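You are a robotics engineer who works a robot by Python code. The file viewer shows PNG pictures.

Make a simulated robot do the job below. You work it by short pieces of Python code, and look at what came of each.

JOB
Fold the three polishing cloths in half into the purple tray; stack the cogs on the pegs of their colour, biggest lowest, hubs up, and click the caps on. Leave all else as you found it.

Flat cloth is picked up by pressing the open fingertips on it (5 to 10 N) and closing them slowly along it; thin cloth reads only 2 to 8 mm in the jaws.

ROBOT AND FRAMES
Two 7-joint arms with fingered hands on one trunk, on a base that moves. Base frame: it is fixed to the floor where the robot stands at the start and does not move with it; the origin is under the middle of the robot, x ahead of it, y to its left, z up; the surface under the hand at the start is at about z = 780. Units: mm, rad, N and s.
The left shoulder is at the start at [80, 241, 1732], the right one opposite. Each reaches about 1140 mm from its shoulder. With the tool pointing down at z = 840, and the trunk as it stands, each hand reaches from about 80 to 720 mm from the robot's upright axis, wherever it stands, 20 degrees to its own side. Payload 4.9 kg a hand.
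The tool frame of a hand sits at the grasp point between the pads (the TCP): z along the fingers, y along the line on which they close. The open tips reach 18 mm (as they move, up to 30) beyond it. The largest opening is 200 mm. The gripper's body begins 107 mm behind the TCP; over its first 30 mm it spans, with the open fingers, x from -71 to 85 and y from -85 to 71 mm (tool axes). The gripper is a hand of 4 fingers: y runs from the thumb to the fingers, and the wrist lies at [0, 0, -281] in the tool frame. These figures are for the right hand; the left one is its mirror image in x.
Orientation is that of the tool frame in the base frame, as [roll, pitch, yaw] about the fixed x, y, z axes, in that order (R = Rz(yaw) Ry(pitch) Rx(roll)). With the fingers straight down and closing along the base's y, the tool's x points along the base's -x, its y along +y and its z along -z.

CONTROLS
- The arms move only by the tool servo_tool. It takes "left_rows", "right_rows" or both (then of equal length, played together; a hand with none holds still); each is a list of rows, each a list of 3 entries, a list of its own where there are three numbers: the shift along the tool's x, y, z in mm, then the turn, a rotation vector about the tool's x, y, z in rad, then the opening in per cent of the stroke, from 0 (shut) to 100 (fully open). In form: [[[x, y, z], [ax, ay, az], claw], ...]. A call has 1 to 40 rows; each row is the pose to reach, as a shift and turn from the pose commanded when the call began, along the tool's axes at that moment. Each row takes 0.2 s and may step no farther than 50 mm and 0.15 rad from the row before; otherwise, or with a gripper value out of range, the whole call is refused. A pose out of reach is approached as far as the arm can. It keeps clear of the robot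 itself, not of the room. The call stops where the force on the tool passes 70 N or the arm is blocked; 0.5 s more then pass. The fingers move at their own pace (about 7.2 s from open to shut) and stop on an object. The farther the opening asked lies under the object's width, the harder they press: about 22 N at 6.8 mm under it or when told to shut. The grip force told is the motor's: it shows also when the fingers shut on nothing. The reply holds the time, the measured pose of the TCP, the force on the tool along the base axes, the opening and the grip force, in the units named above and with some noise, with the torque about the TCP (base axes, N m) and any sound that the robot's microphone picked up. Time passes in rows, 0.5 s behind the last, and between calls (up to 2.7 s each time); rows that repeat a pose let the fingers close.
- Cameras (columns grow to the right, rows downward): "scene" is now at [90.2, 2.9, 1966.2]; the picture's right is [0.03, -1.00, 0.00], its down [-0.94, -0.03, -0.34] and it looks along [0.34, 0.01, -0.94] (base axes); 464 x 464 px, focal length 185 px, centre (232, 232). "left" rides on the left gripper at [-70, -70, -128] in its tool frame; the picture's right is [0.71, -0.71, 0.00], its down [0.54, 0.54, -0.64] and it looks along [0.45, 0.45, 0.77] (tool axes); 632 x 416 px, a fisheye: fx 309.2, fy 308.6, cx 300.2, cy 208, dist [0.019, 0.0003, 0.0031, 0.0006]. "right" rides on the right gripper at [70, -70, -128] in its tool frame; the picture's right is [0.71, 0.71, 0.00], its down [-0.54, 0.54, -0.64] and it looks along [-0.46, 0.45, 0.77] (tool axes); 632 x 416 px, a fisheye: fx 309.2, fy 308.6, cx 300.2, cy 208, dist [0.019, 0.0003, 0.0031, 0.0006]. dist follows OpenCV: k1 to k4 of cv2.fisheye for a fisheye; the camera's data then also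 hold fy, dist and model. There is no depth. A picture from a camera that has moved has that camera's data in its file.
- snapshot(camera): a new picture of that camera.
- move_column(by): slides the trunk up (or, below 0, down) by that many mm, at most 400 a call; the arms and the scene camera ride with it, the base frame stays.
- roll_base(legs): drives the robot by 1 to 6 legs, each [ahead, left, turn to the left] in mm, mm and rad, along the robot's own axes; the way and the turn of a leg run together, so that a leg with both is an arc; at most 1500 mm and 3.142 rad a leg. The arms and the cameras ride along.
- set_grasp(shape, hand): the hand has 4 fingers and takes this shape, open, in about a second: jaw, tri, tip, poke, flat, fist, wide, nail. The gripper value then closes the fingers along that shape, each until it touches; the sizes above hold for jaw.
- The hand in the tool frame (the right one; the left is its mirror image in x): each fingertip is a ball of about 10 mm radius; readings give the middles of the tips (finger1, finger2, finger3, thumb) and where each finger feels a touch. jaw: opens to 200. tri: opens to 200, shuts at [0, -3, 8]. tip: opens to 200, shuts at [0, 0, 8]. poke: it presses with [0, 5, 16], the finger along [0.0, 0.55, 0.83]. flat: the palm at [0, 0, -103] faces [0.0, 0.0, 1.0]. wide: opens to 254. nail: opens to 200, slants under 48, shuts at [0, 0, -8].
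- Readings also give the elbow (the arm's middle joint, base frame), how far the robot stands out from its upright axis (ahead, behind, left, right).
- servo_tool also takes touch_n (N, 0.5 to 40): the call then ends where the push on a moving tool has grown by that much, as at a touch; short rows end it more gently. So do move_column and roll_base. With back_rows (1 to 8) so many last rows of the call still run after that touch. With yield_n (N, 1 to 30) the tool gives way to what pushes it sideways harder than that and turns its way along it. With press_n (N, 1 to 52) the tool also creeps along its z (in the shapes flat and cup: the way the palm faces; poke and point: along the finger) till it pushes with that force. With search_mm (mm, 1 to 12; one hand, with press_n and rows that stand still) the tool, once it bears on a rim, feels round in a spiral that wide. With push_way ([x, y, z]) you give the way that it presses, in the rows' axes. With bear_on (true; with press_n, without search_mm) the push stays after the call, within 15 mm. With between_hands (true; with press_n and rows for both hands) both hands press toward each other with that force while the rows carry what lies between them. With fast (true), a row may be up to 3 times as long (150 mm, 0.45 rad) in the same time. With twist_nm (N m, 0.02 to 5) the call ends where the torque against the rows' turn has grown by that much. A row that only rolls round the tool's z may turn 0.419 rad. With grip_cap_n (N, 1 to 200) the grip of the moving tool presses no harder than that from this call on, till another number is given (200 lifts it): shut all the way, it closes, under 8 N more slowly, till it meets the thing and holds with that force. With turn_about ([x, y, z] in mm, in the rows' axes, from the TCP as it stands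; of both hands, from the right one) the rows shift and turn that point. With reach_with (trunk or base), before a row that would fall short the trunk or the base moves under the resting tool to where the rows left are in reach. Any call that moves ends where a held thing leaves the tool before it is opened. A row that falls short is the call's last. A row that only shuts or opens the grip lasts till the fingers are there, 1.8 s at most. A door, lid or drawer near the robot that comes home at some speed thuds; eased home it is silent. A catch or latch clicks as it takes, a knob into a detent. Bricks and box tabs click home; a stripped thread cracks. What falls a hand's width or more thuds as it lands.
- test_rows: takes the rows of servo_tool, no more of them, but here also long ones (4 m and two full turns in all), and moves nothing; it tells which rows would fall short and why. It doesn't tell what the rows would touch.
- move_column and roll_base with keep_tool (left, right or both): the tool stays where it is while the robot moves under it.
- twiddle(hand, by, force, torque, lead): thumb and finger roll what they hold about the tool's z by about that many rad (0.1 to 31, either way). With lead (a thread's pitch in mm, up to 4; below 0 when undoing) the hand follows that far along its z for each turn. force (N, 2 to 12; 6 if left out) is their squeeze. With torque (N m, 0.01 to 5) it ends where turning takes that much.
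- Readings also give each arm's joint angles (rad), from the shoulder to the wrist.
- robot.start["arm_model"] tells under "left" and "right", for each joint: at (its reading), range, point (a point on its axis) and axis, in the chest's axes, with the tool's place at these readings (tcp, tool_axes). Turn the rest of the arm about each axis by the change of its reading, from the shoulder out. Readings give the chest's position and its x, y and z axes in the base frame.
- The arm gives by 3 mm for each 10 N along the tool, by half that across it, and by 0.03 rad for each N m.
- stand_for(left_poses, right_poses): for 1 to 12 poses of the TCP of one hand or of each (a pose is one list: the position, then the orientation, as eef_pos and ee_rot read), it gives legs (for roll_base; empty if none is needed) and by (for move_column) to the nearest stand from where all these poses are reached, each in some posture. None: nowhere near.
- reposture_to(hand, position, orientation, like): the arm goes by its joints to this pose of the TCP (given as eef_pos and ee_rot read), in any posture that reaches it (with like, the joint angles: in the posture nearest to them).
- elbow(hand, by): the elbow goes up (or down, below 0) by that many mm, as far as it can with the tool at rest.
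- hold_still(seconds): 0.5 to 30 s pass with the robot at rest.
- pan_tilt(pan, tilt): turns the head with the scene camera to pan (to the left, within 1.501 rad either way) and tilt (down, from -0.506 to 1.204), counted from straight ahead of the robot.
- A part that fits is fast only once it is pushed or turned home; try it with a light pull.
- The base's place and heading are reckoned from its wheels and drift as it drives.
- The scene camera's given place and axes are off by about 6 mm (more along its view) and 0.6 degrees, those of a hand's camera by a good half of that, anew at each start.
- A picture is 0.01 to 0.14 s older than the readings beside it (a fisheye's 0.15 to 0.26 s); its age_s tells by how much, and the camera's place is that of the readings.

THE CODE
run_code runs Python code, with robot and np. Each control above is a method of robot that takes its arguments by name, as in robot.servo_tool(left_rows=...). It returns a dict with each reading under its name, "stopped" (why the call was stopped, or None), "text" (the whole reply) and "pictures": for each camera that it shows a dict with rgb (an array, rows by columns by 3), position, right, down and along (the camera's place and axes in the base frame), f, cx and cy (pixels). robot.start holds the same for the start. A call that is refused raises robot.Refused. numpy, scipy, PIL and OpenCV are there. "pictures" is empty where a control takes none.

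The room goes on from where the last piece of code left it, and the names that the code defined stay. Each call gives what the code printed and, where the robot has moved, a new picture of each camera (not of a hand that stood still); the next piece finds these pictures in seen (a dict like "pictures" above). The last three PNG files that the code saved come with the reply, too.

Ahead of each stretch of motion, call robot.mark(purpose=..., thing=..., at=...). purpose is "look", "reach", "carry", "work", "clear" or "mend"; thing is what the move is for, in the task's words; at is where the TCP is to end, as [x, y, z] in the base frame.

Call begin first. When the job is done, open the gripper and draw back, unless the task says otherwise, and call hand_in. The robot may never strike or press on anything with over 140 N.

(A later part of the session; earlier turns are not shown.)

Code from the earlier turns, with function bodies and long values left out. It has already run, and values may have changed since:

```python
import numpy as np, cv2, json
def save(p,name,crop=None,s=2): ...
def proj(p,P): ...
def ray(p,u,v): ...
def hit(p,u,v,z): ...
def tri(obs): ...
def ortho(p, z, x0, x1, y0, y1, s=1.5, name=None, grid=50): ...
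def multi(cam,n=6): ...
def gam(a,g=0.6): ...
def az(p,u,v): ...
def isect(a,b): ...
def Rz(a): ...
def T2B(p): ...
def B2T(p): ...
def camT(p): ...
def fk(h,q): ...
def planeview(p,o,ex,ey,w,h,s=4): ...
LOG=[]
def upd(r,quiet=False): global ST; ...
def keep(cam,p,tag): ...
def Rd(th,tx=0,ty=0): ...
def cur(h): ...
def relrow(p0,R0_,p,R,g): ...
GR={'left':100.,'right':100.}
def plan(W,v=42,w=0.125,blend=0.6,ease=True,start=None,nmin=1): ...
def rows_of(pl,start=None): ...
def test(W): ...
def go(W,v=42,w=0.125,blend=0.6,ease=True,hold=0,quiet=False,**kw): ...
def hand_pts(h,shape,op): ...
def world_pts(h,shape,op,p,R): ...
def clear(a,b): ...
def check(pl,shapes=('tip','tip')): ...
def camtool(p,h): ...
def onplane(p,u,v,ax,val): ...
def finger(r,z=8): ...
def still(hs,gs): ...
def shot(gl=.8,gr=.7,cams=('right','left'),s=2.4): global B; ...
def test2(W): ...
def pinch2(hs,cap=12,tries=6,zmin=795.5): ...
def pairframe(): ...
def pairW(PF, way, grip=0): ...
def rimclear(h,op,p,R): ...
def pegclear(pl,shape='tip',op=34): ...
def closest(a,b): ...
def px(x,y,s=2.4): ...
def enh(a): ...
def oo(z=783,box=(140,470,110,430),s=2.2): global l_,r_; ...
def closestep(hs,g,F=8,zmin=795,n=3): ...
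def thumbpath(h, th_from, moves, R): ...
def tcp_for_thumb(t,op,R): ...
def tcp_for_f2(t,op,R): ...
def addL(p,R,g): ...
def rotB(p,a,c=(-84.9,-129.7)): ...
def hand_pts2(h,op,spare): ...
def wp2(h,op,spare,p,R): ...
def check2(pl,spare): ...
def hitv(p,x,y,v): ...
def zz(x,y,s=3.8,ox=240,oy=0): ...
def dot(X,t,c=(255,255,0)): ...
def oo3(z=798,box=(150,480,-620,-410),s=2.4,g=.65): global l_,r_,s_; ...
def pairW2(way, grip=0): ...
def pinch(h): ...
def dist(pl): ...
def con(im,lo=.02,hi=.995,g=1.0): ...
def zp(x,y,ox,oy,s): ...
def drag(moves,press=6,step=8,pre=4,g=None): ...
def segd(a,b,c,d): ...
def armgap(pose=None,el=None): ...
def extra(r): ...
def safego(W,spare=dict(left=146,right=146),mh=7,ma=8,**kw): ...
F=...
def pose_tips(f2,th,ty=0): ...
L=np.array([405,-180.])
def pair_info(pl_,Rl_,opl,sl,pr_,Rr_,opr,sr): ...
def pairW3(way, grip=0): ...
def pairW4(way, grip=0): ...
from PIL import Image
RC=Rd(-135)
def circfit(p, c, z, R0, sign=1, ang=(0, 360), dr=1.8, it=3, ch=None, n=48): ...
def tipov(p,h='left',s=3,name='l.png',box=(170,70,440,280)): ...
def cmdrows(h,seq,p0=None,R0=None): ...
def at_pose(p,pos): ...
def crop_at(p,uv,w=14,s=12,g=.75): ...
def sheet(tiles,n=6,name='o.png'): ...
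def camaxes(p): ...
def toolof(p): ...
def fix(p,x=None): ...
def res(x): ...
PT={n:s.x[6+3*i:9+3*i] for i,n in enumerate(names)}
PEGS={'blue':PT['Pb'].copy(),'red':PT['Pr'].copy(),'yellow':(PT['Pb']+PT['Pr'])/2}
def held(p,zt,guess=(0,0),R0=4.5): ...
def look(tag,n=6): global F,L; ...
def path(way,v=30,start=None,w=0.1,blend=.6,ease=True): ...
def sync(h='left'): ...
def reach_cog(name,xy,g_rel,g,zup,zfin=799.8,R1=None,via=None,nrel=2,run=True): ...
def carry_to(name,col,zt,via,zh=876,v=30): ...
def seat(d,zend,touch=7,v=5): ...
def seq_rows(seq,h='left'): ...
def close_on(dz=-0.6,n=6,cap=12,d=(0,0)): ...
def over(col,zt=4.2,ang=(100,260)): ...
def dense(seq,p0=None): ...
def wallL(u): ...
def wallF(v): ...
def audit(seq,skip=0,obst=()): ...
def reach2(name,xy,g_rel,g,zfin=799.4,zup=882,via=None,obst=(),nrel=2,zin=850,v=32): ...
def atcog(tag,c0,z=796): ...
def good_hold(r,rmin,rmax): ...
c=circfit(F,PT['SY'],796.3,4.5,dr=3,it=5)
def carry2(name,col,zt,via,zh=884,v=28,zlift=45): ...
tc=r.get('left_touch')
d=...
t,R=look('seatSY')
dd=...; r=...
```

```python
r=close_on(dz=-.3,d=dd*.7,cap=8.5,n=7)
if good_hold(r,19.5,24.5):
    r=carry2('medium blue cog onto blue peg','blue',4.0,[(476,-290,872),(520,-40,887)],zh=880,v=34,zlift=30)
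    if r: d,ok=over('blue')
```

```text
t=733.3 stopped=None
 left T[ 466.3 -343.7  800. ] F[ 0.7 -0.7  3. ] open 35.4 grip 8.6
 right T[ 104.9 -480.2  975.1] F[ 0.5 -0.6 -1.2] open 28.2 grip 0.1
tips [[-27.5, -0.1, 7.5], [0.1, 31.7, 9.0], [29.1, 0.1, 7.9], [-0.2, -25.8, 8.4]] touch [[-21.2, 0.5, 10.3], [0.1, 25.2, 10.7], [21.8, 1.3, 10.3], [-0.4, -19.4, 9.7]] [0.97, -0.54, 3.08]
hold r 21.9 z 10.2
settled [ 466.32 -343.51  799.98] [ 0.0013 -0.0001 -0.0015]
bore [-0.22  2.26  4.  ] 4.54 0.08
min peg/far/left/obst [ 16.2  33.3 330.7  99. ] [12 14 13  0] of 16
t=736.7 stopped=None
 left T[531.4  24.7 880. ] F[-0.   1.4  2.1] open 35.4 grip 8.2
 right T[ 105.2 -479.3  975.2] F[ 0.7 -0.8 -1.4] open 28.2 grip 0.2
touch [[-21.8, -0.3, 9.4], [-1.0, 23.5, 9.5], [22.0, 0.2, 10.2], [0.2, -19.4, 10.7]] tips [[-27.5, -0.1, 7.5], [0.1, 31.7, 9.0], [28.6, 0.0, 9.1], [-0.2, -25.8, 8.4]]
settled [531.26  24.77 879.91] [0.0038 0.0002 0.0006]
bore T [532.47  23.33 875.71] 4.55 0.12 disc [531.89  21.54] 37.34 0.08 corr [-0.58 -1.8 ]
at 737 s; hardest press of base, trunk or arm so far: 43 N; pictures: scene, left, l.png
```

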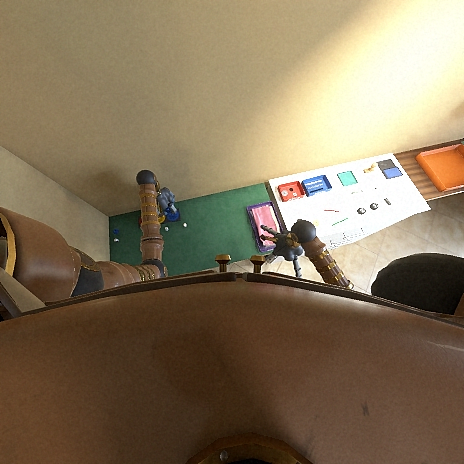

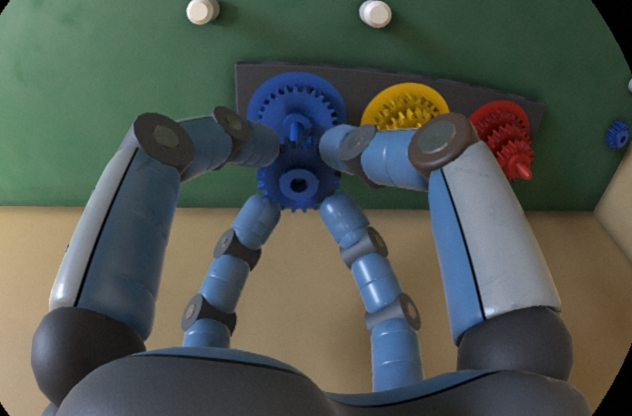

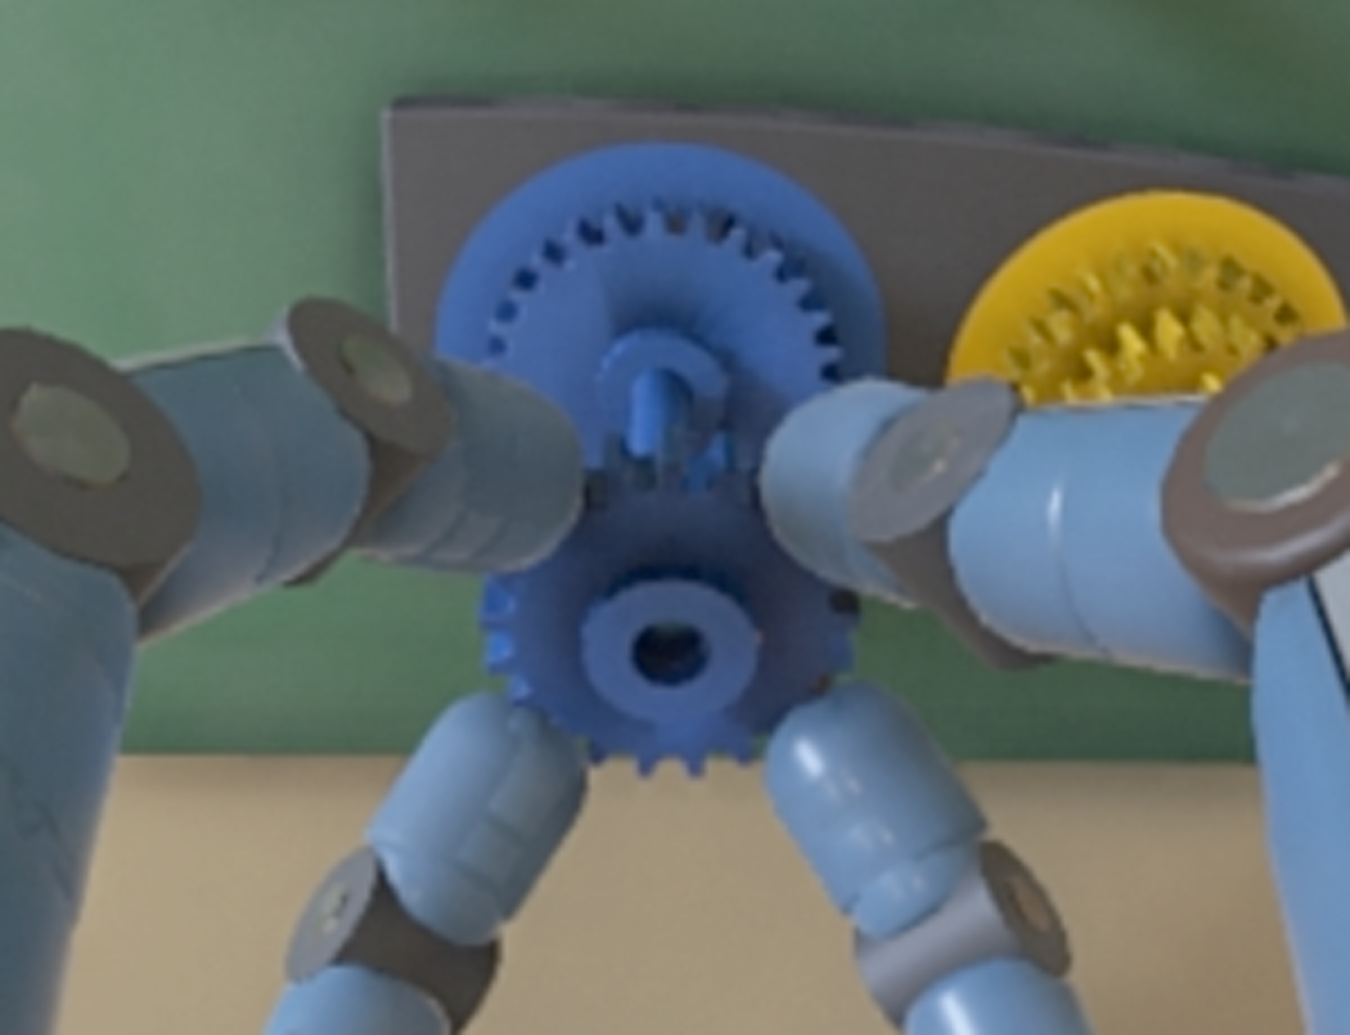

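```python
r=seat(d,826.0,touch=6)
t,R=look('seatMB'); save(gam(L['rgb'],.7),'o.png',(150,40,450,270),4)
if t[2]<828.5:
    SB=PT['SB'][:2].copy(); hc=np.array([SB[0]-70.7,SB[1]+29-70.7-3])
    p,R=cur('left')
    seq=[(p+[0,0,.3*k],R,90) for k in range(2)]+path([(np.r_[p[:2],886],R,90),((490,130,890),RC,90),((452,300,886),RC,90),((*hc,865),RC,90),((*hc,828),RC,90)],v=19,blend=.6)
    m=audit(seq,skip=3,obst=[(*SB,17,790),(*PT['C3'][:2],9.5,803)])
    if m.min()>3:
        robot.mark(purpose='reach',thing='small blue cog',at=T2B(np.array([*hc,801.])).tolist())
        r=upd(robot.servo_tool(left_rows=seq_rows(seq))); GR['left']=90; extra(r); print(r['left_fingertips'])
        t,R=look('overSB'); print(circfit(F,PT['SB'],796.3,4.5,dr=2.5)); save(gam(L['rgb'],.7),'l.png',None,2.4)
```

```text
t=739.7 stopped=None
 left T[530.8  22.4 827. ] F[0.4 0.9 1.6] open 35.4 grip 9.2
 right T[ 105.2 -479.3  975.2] F[ 0.7 -0.9 -1.4] open 28.2 grip 0.1
['left_touch: [[-20.7, -0.5, 9.6], [0.1, 23.6, 10.0], [22.3, 0.0, 10.3], [-0.5, -20.0, 10.0]]'] armgap 450
settled [530.82  22.48 826.86] [0.0048 0.0005 0.0007]
min peg/far/left/obst [17.2 30.1 11.3 20.6] [ 8  4 25 25] of 26
t=748.3 stopped=None
 left T[447.1 328.6 827.4] F[ 0.4 -0.4  1.6] open 180.5 grip 0.0
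 right T[ 105.4 -478.6  975.4] F[ 0.7 -0.8 -1.4] open 28.2 grip 0.0
[] armgap 503
[[-99.9, -0.1, 8.2], [-0.1, 100.0, 9.6], [98.9, -0.4, 7.1], [-0.7, -99.7, 7.8]]
settled [447.01 328.64 827.3 ] [ 0.0015 -0.001   0.0016]
(array([517.89417768, 374.34805247]), np.float64(4.4519542748597205), np.float64(0.22838966793204632))
at 748 s; hardest press of base, trunk or arm so far: 43 N; pictures: scene, left, o.png, l.png
```

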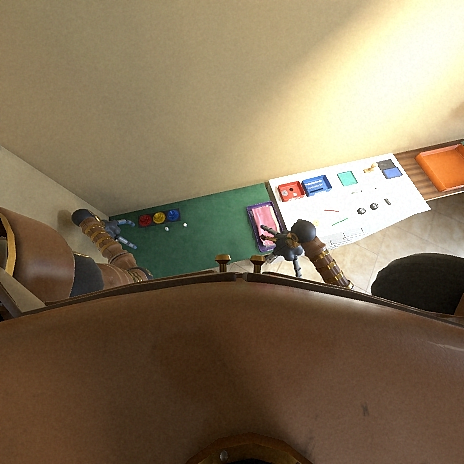

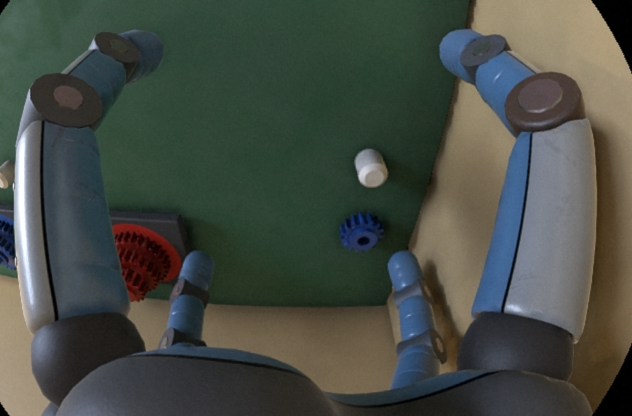

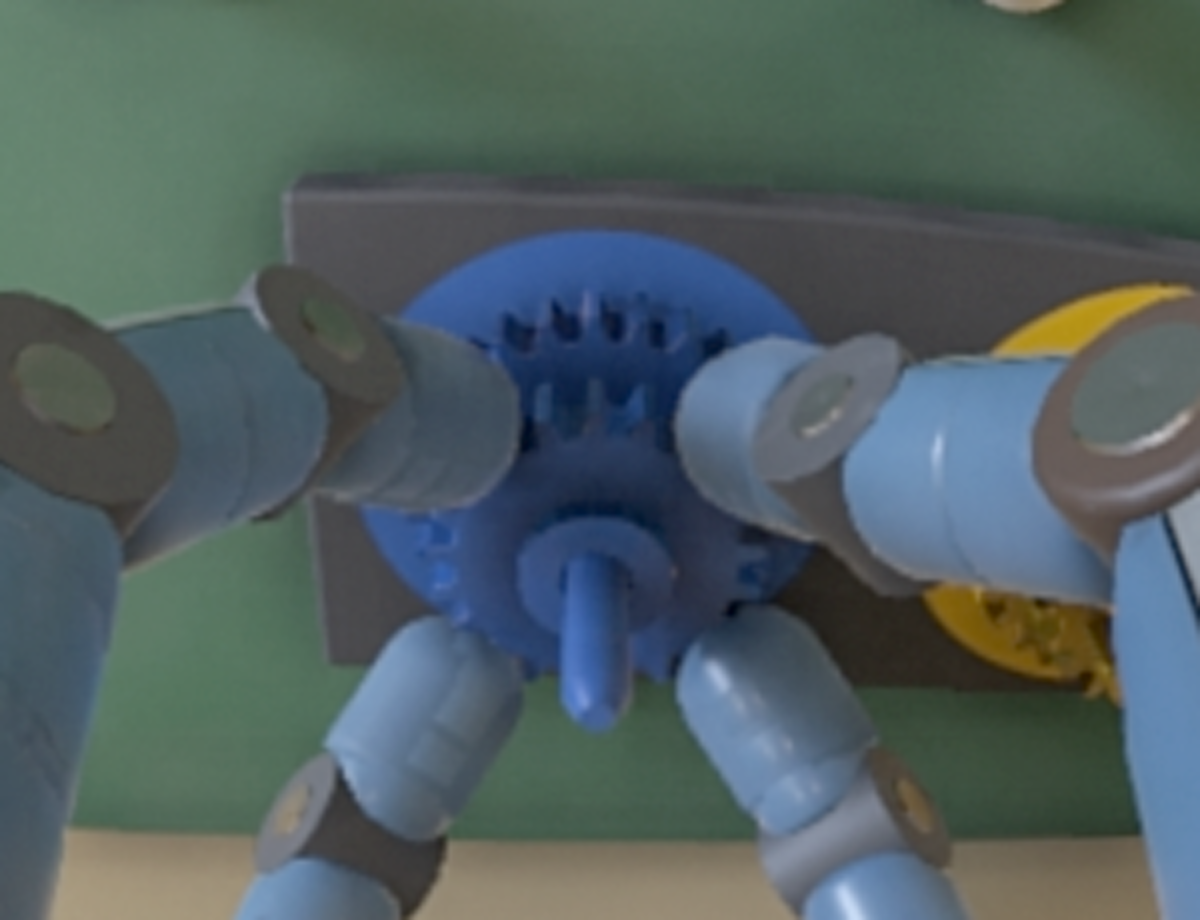

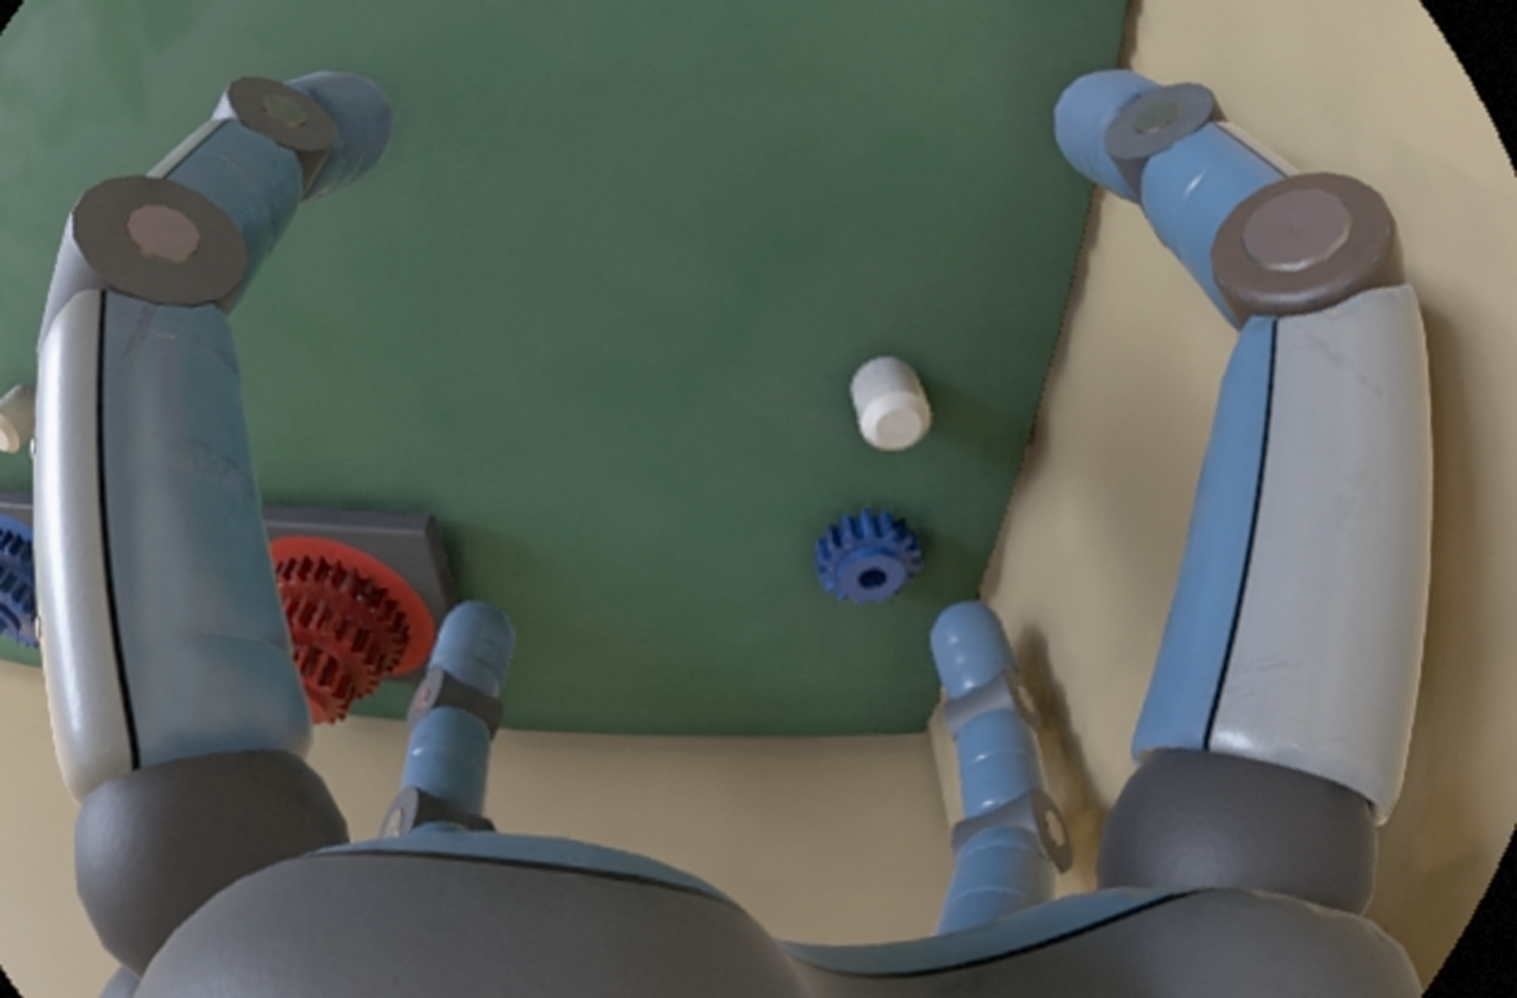

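```python
for px in ((1127,20),(1088,210),(1035,420),(982,590),(928,728)): print(hit(F,px[0]/2.4-.3,px[1]/2.4-.3,780.5).round(1))
print('cap',hit(F,895/2.4-.3,428/2.4-.3,802.5).round(1),'board',hit(F,431/2.4-.3,517/2.4-.3,780.5).round(1),hit(F,436/2.4,532/2.4,792).round(1))
im=ortho(F,789.5,430,570,330,440,s=7,grid=10); Image.fromarray(gam(im,.6)).save('o.png')
```

```text
[354.3 422.4 780.5]
[403.9 421.  780.5]
[468.8 420.5 780.5]
[541.3 420.5 780.5]
[630.9 418.9 780.5]
cap [457.7 371.5 802.5] board [506.4 233.6 780.5] [502.8 240.1 792. ]
at 748 s; hardest press of base, trunk or arm so far: 43 N; pictures: o.png
```

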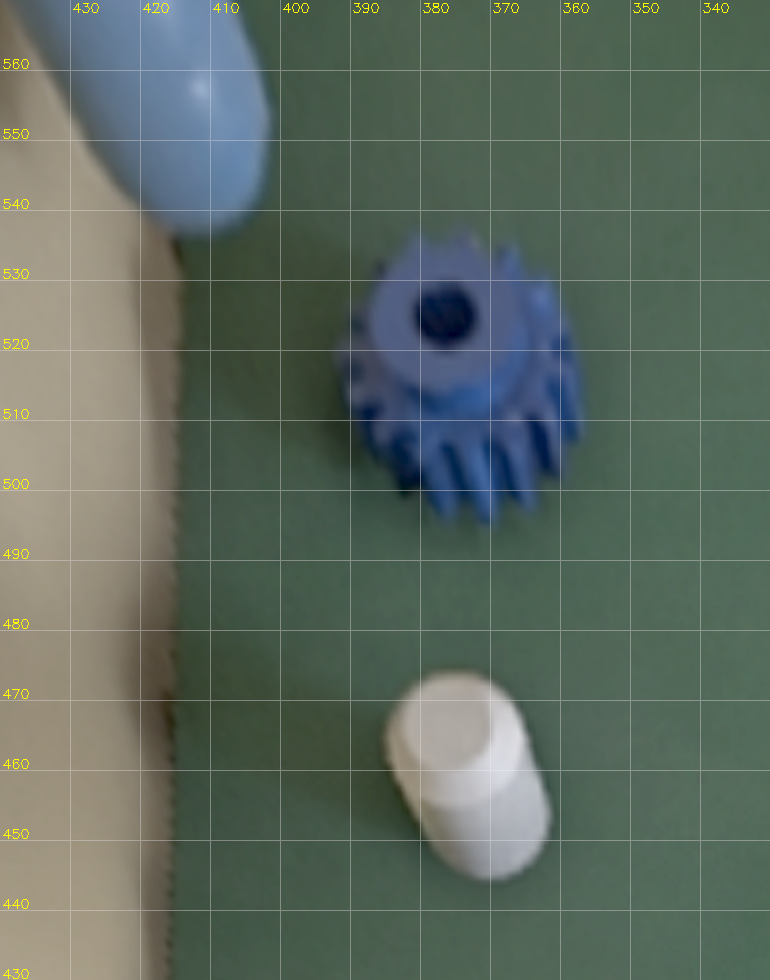

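```python
robot.mark(purpose='work',thing='draw small blue cog away from the wall',at=T2B(np.array([470.5,309.5,801.3])).tolist())
u0,v0=447.6,332.6
seq=[((447.3,331,824),90),((u0,v0,820),90),((u0,v0,815),90),((u0,v0,810),90),((u0,v0,805.5),90),((u0,v0,802.5),90),((u0,v0,801.3),90)]
seq+=[((u0+1.768*k,v0-1.768*k,801.3),90-2.5*k) for k in range(1,14)]
seq=[(np.array(a,float),RC,g) for a,g in seq]
m=audit(seq,obst=[(457.7,371.5,9.7,803)])
if m.min()>3:
    p,R=cur('left'); r=upd(robot.servo_tool(left_rows=[relrow(p,R,*s) for s in seq],touch_n=8)); GR['left']=57.5; extra(r); print(r['left_fingertips'])
    t,R=look('dragSB'); c=circfit(F,(518,332),796.3,4.5,dr=3.5,it=5); print(c); save(gam(L['rgb'],.7),'l.png',None,2.4)
```

```text
min peg/far/left/obst [43.8 88.1  4.  17.9] [19 19  1 19] of 20
t=752.8 stopped=None
 left T[470.7 309.  801.1] F[1.  0.7 1.5] open 113.6 grip 0.0
 right T[ 105.4 -478.6  975.4] F[ 0.7 -0.9 -1.4] open 28.2 grip 0.1
[] armgap 509
[[-64.9, -0.4, 6.9], [0.0, 64.5, 8.3], [65.1, 0.0, 6.7], [-0.3, -67.7, 8.1]]
settled [470.61 309.01 801.07] [ 0.0017 -0.0012  0.0016]
(array([520.36863084, 331.36111075]), np.float64(4.375186539718873), np.float64(0.3395159495277896))
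at 753 s; hardest press of base, trunk or arm so far: 43 N; pictures: scene, left, l.png
```

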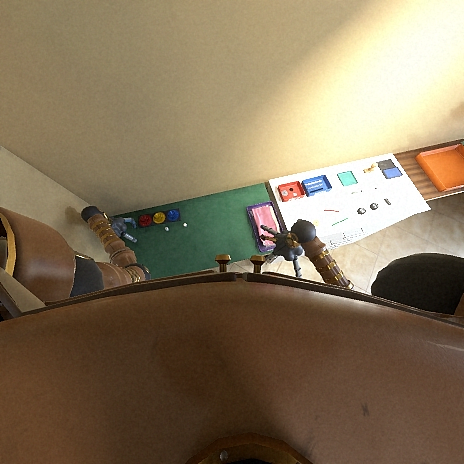

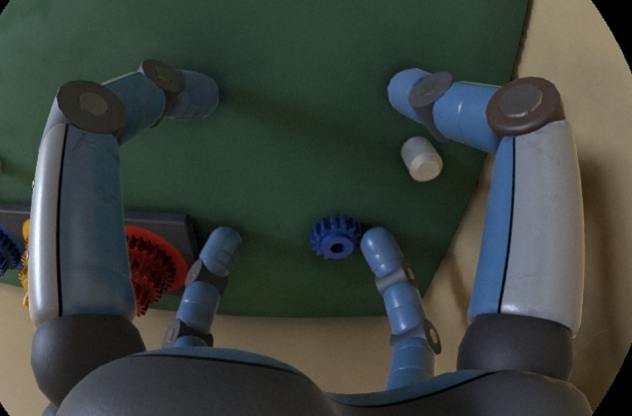

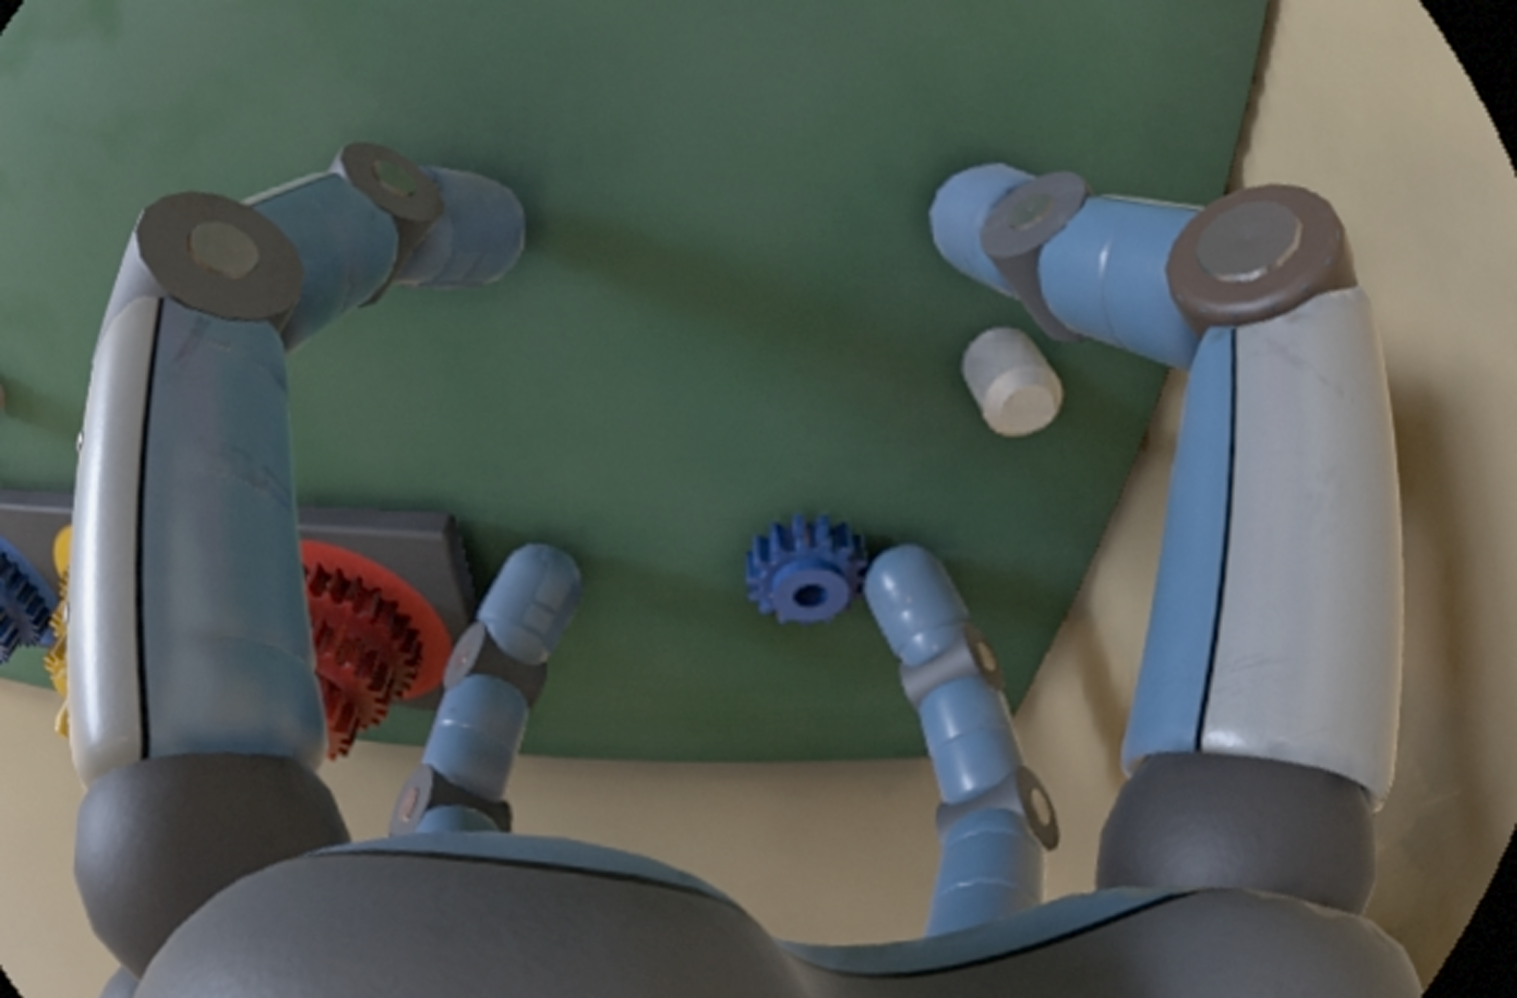

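```python
SB=np.array([520.4,331.4]); C3o=(457.7,371.5,9.7,803)
p,R=cur('left')
seq=path([(p+[.5,2,8],RC,23),(p+[3,2,29],RC,23),((SB[0]-3,SB[1]-2,830),RC,23),((*SB,811),RC,23)],v=8.5,blend=.8)+[(np.r_[SB,799.2+d],RC,23) for d in (6,2.2,.5,0,0)]
m=audit(seq,obst=[C3o]); audit(seq,skip=3,obst=[(*SB,17,790)])
if m.min()>3:
    robot.mark(purpose='reach',thing='small blue cog',at=T2B(np.array([*SB,799.3])).tolist())
    r=upd(robot.servo_tool(left_rows=[relrow(p,R,*s) for s in seq])); GR['left']=23; extra(r); print(r['left_fingertips'])
    dd,ok=atcog('atSB',SB)
```

```text
min peg/far/left/obst [43.7 45.4 21.2 10.4] [ 0 11 11  6] of 18
min peg/far/left/obst [51.6 45.4 21.2  6. ] [ 3 11 11 16] of 18
t=756.9 stopped=None
 left T[520.7 332.  799.8] F[-0.2  0.8  2.1] open 46.2 grip 0.0
 right T[ 105.6 -478.4  975.4] F[ 0.8 -1.  -1.4] open 28.2 grip 0.0
['left_touch: [-, -, [31.4, 2.1, 20.6], -]'] armgap 552
[[-33.0, 0.6, 7.8], [0.4, 33.1, 7.9], [32.5, -0.1, 7.4], [0.2, -33.2, 8.1]]
settled [520.67 332.03 799.83] [ 0.0013 -0.0006  0.0013]
(array([520.12639334, 329.98963478]), np.float64(4.5033171584082385), np.float64(0.10270110241781107)) [-0.54340598 -2.03794561]
at 757 s; hardest press of base, trunk or arm so far: 43 N; pictures: scene, left, l.png
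```

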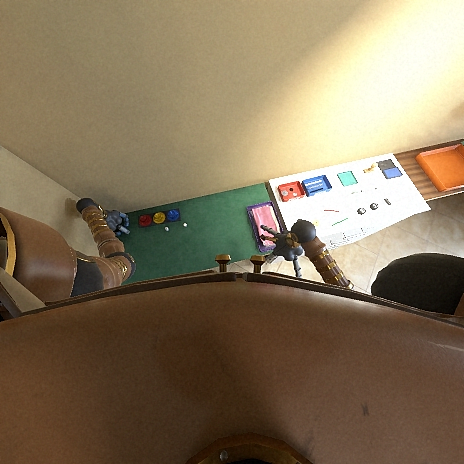

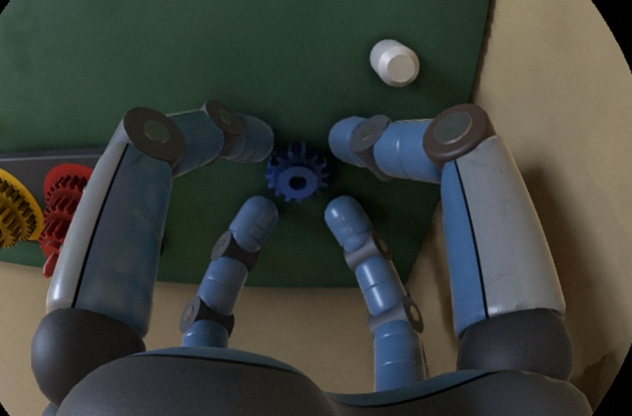

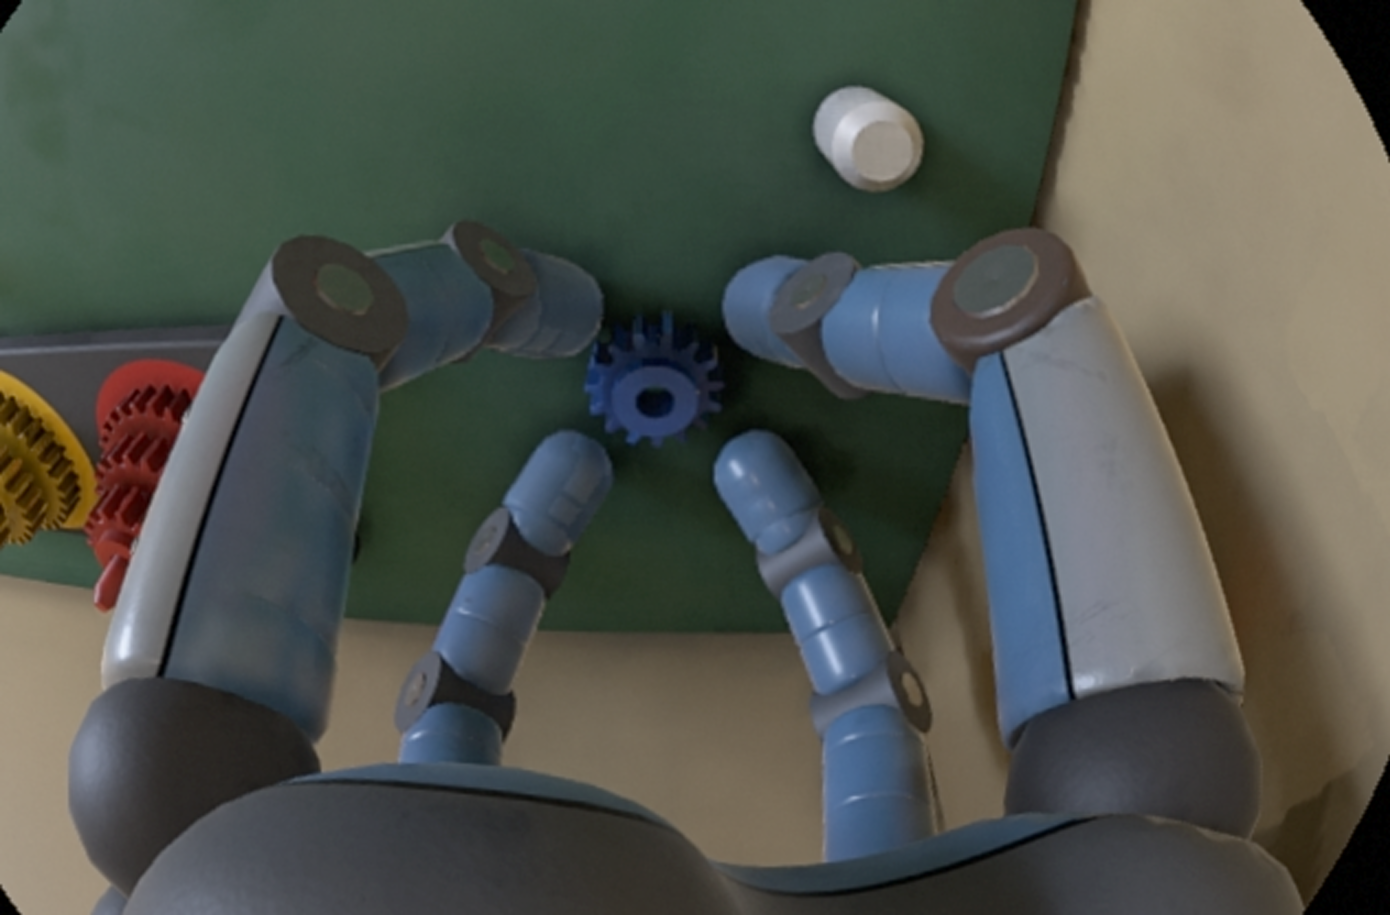

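```python
r=close_on(dz=.3,d=dd*.8,cap=6,n=8)
tc=r.get('left_touch')
if tc and all(x is not None for x in tc) and np.mean([x[2] for x in tc])<10.8:
    r=carry2('small blue cog onto blue peg','blue',4.0,[(512,290,888),(512,110,890)],v=32)
    if r: d,ok=over('blue')
```

```text
t=758.5 stopped=None
 left T[520.4 330.3 799.9] F[2.1 0.5 3.1] open 26.5 grip 6.0
 right T[ 105.4 -478.5  975.4] F[ 0.8 -0.9 -1.4] open 28.2 grip 0.0
tips [[-23.6, -0.3, 8.1], [0.1, 24.1, 9.3], [21.9, 0.6, 7.4], [-0.1, -21.5, 8.4]] touch [[-16.3, 1.1, 10.1], [-0.7, 16.7, 10.3], [14.9, -1.3, 9.3], [-1.2, -15.0, 9.7]] [0.91, 0.67, 2.73]
settled [520.32 330.41 799.81] [ 0.0005 -0.0003  0.0016]
bore [-0.82  0.51  4.  ] 4.48 0.12
min peg/far/left/obst [17.2 32.9 25.5 99. ] [ 9 12  0  0] of 15
t=761.9 stopped=None
 left T[533.7  22.3 884.9] F[ 1.1 -0.2  1.7] open 26.5 grip 5.6
 right T[ 105.2 -479.3  975.2] F[ 0.4 -0.7 -1.4] open 28.2 grip 0.0
touch [[-16.1, -0.4, 9.2], [0.2, 16.6, 9.3], [14.5, -1.0, 9.3], [-0.5, -13.9, 9.8]] tips [[-23.6, -0.3, 8.1], [0.1, 24.1, 9.3], [21.9, 0.6, 7.4], [-0.1, -21.5, 8.4]]
settled [533.75  22.46 884.93] [ 0.0012 -0.0007 -0.0073]
bore T [533.61  21.53 880.73] 4.45 0.2 disc [532.93  22.16] 37.61 0.06 corr [-0.68  0.62]
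at 762 s; hardest press of base, trunk or arm so far: 43 N; pictures: scene, left, l.png
```

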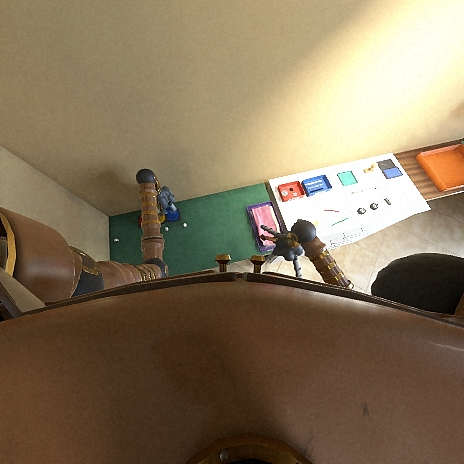

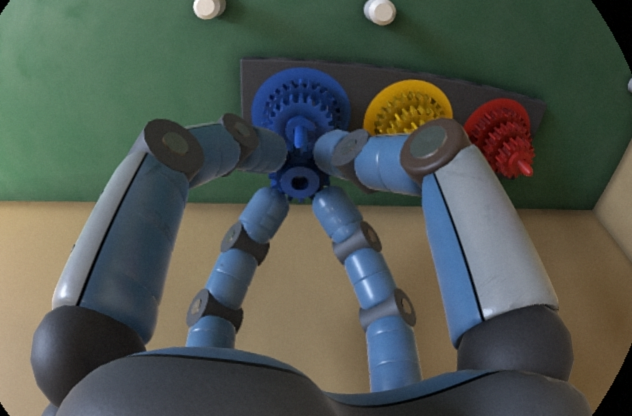

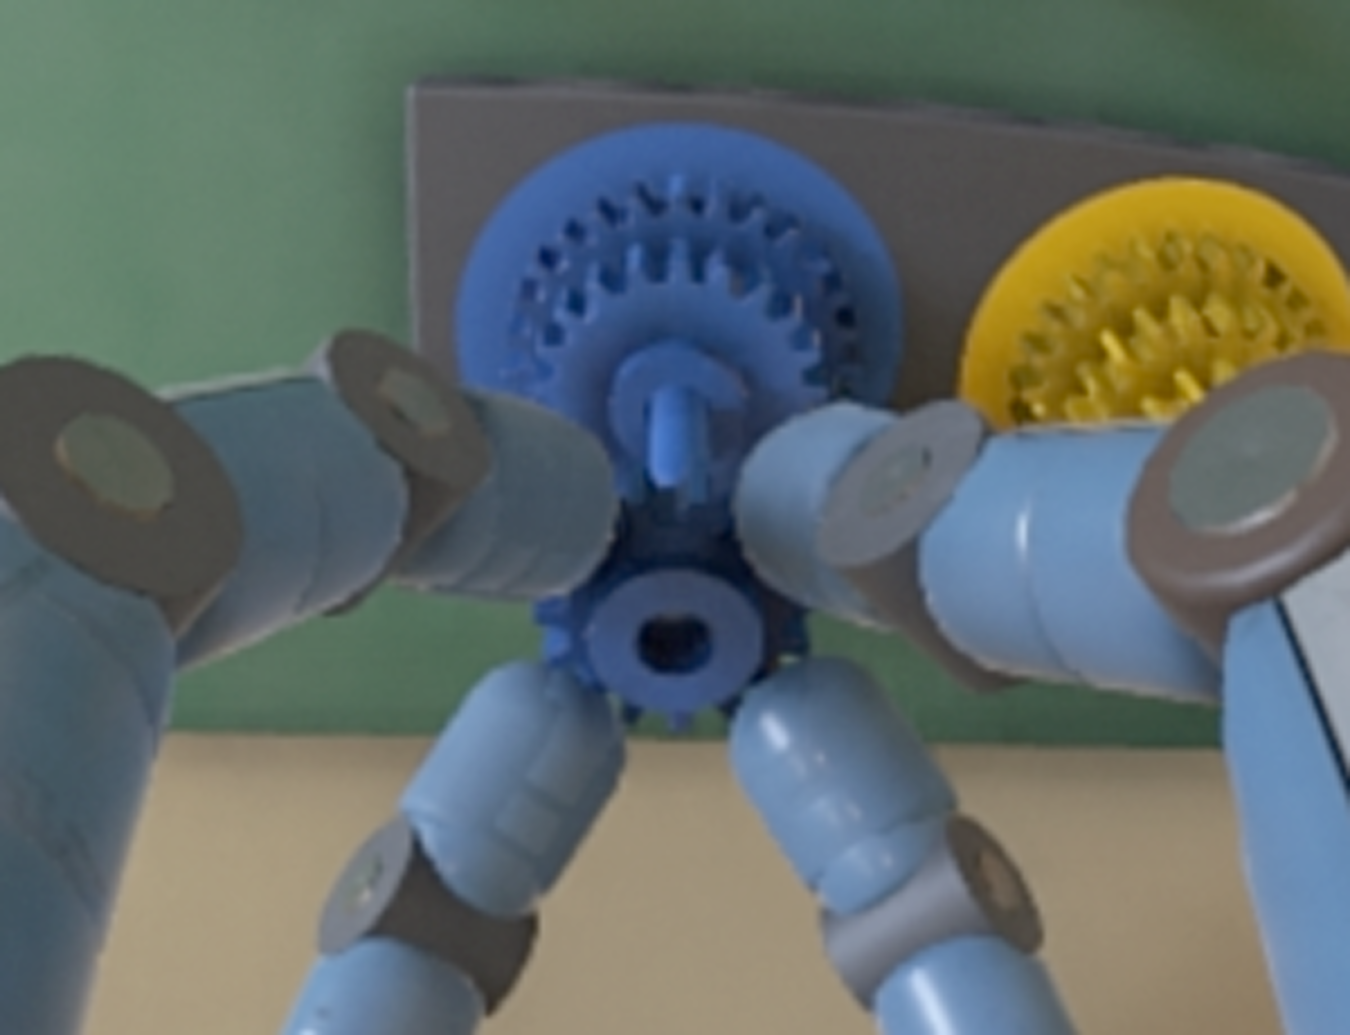

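```python
r=seat(d,840.8,touch=6)
t,R=look('seatSB',8); save(gam(L['rgb'],.7),'o.png',(150,0,450,270),4)
byTag={e['tag']:e['p'] for e in LOG if e['cam']=='left'}
tiles=[]
for tag,c in (('dragBY',PT['C1']),('seatSB',PT['C1']),('seatSB',PT['C2']),('atSB',(457.7,371.5))):
    f=fix(byTag[tag]); cc=circfit(f,c,802.5,6.6,sign=0,dr=1.6,it=4); print(tag,cc)
    tiles.append(gam(ortho(f,802.5,c[0]-20,c[0]+20,c[1]-20,c[1]+20,s=9,grid=10),1.3))
Image.fromarray(np.hstack(tiles)).save('l.png')
```

```text
t=764.7 stopped=None
 left T[532.7  22.8 840.8] F[1.3 0.2 2. ] open 26.5 grip 5.8
 right T[ 105.2 -479.3  975.2] F[ 0.5 -0.8 -1.4] open 28.2 grip 0.1
['left_touch: [[-16.2, 0.3, 9.9], [-0.2, 15.5, 9.7], [15.6, -1.2, 9.4], [-1.2, -14.6, 9.9]]'] armgap 450
settled [532.62  22.83 840.79] [ 0.0015 -0.0012 -0.0071]
dragBY (array([447.45886064, -39.21282931]), np.float64(6.67616684128102), np.float64(0.48475349848917143))
seatSB (array([447.73626854, -41.01752625]), np.float64(7.156139711471452), np.float64(0.48984711950586624))
seatSB (array([451.95766934,  74.49084886]), np.float64(7.128017339859562), np.float64(0.6411582550077805))
atSB (array([457.68643722, 372.43853285]), np.float64(6.028955389314984), np.float64(0.42838794684047327))
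at 765 s; hardest press of base, trunk or arm so far: 43 N; pictures: scene, left, o.png, l.png
```

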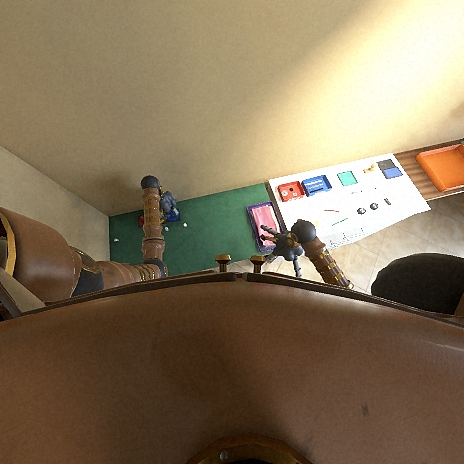

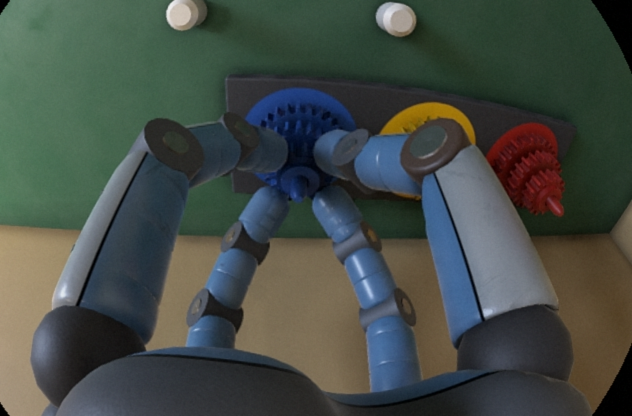

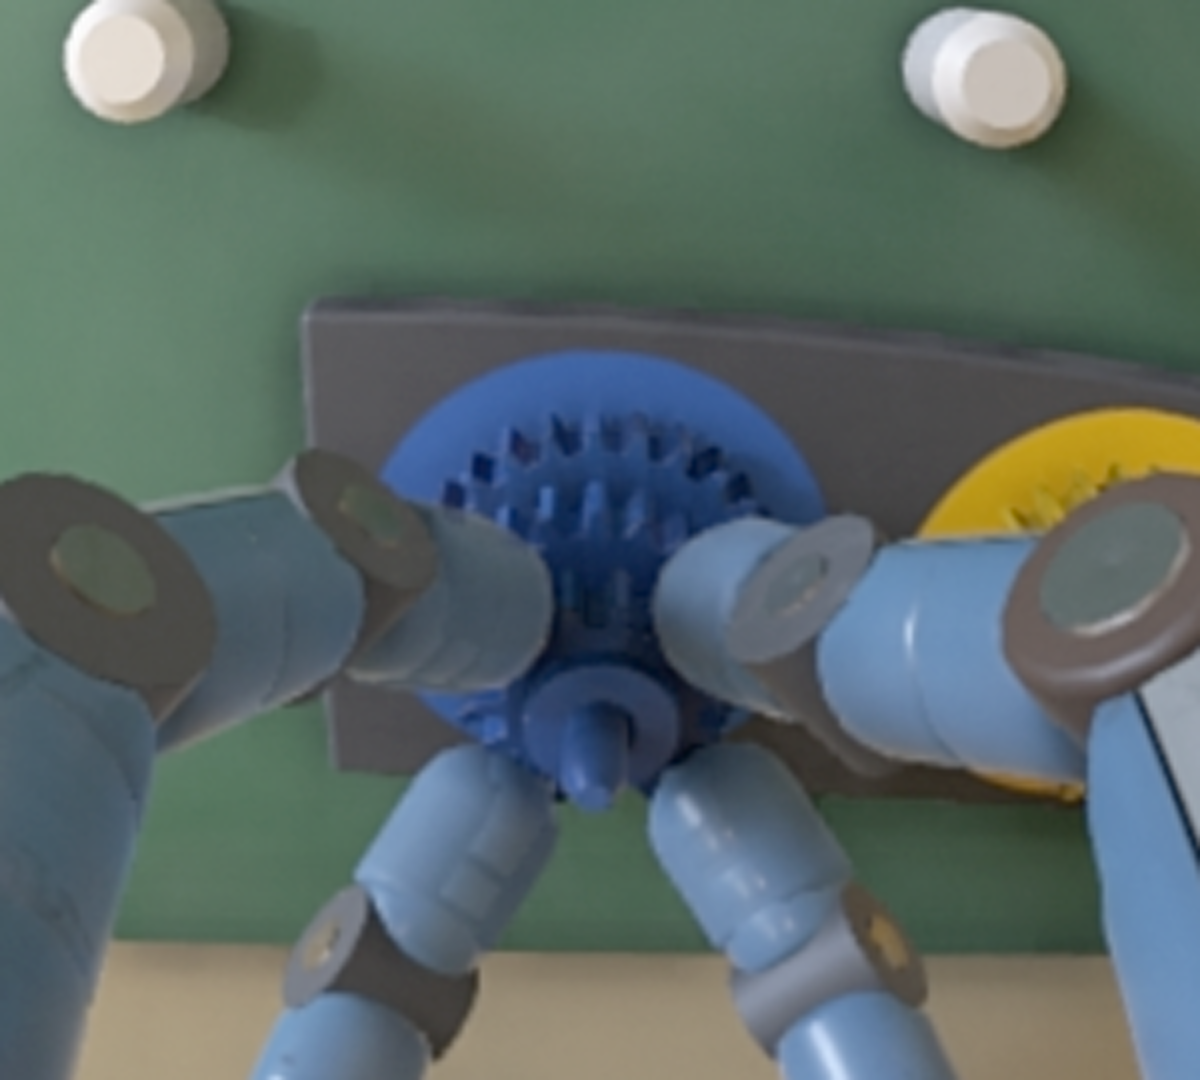

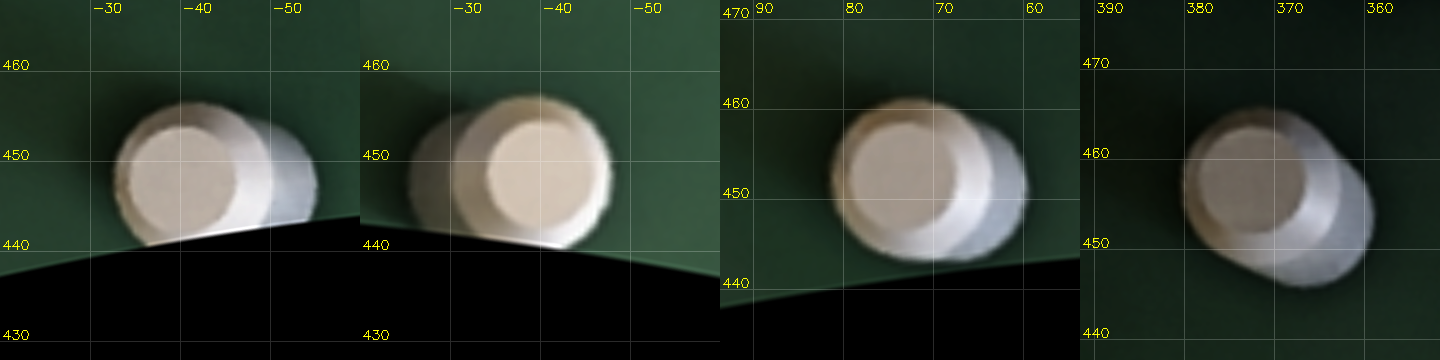

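```python
CAP={'blue':np.array([448,-40.1]),'yellow':np.array([452.6,73.5]),'red':np.array([457.6,372.5])}
r=reach2('cap for the blue peg',CAP['blue'],22,18,zfin=801.3,zup=882,via=[(478,-18,880)],zin=848,v=28,obst=[(*CAP['blue'],9,802.5)])
def capc(p,c0,z,dr=1.5):
    f=fix(p); return circfit(f,c0,z,6.0,sign=0,dr=dr,it=4)
if r:
    t,R=look('atC1',8); print(capc(L,CAP['blue'],802.5)); save(gam(L['rgb'],.9),'l.png',None,2.2)
    Image.fromarray(gam(ortho(F,802.5,t[0]-20,t[0]+20,t[1]-20,t[1]+20,s=15,grid=5),1.2)).save('o.png')
```

```text
min peg/far/left/obst [  9.   30.7 330.6   9. ] [ 5  3  3 11] of 16
t=769.6 stopped=None
 left T[448.  -40.  801.1] F[ 0.2 -0.6  1.4] open 37.4 grip 0.1
 right T[ 105.1 -479.7  975.1] F[ 0.5 -0.9 -1.3] open 28.2 grip 0.0
[] armgap 388
tips [[-26.8, -0.7, 8.0], [0.2, 26.9, 8.2], [27.6, 0.3, 8.6], [0.2, -28.2, 7.9]]
settled [447.93 -39.93 800.95] [-0.0007  0.0005  0.0004]
(array([446.98160844, -41.08183334]), np.float64(6.990374811217285), np.float64(0.4792109314038437))
at 770 s; hardest press of base, trunk or arm so far: 43 N; pictures: scene, left, l.png, o.png
```

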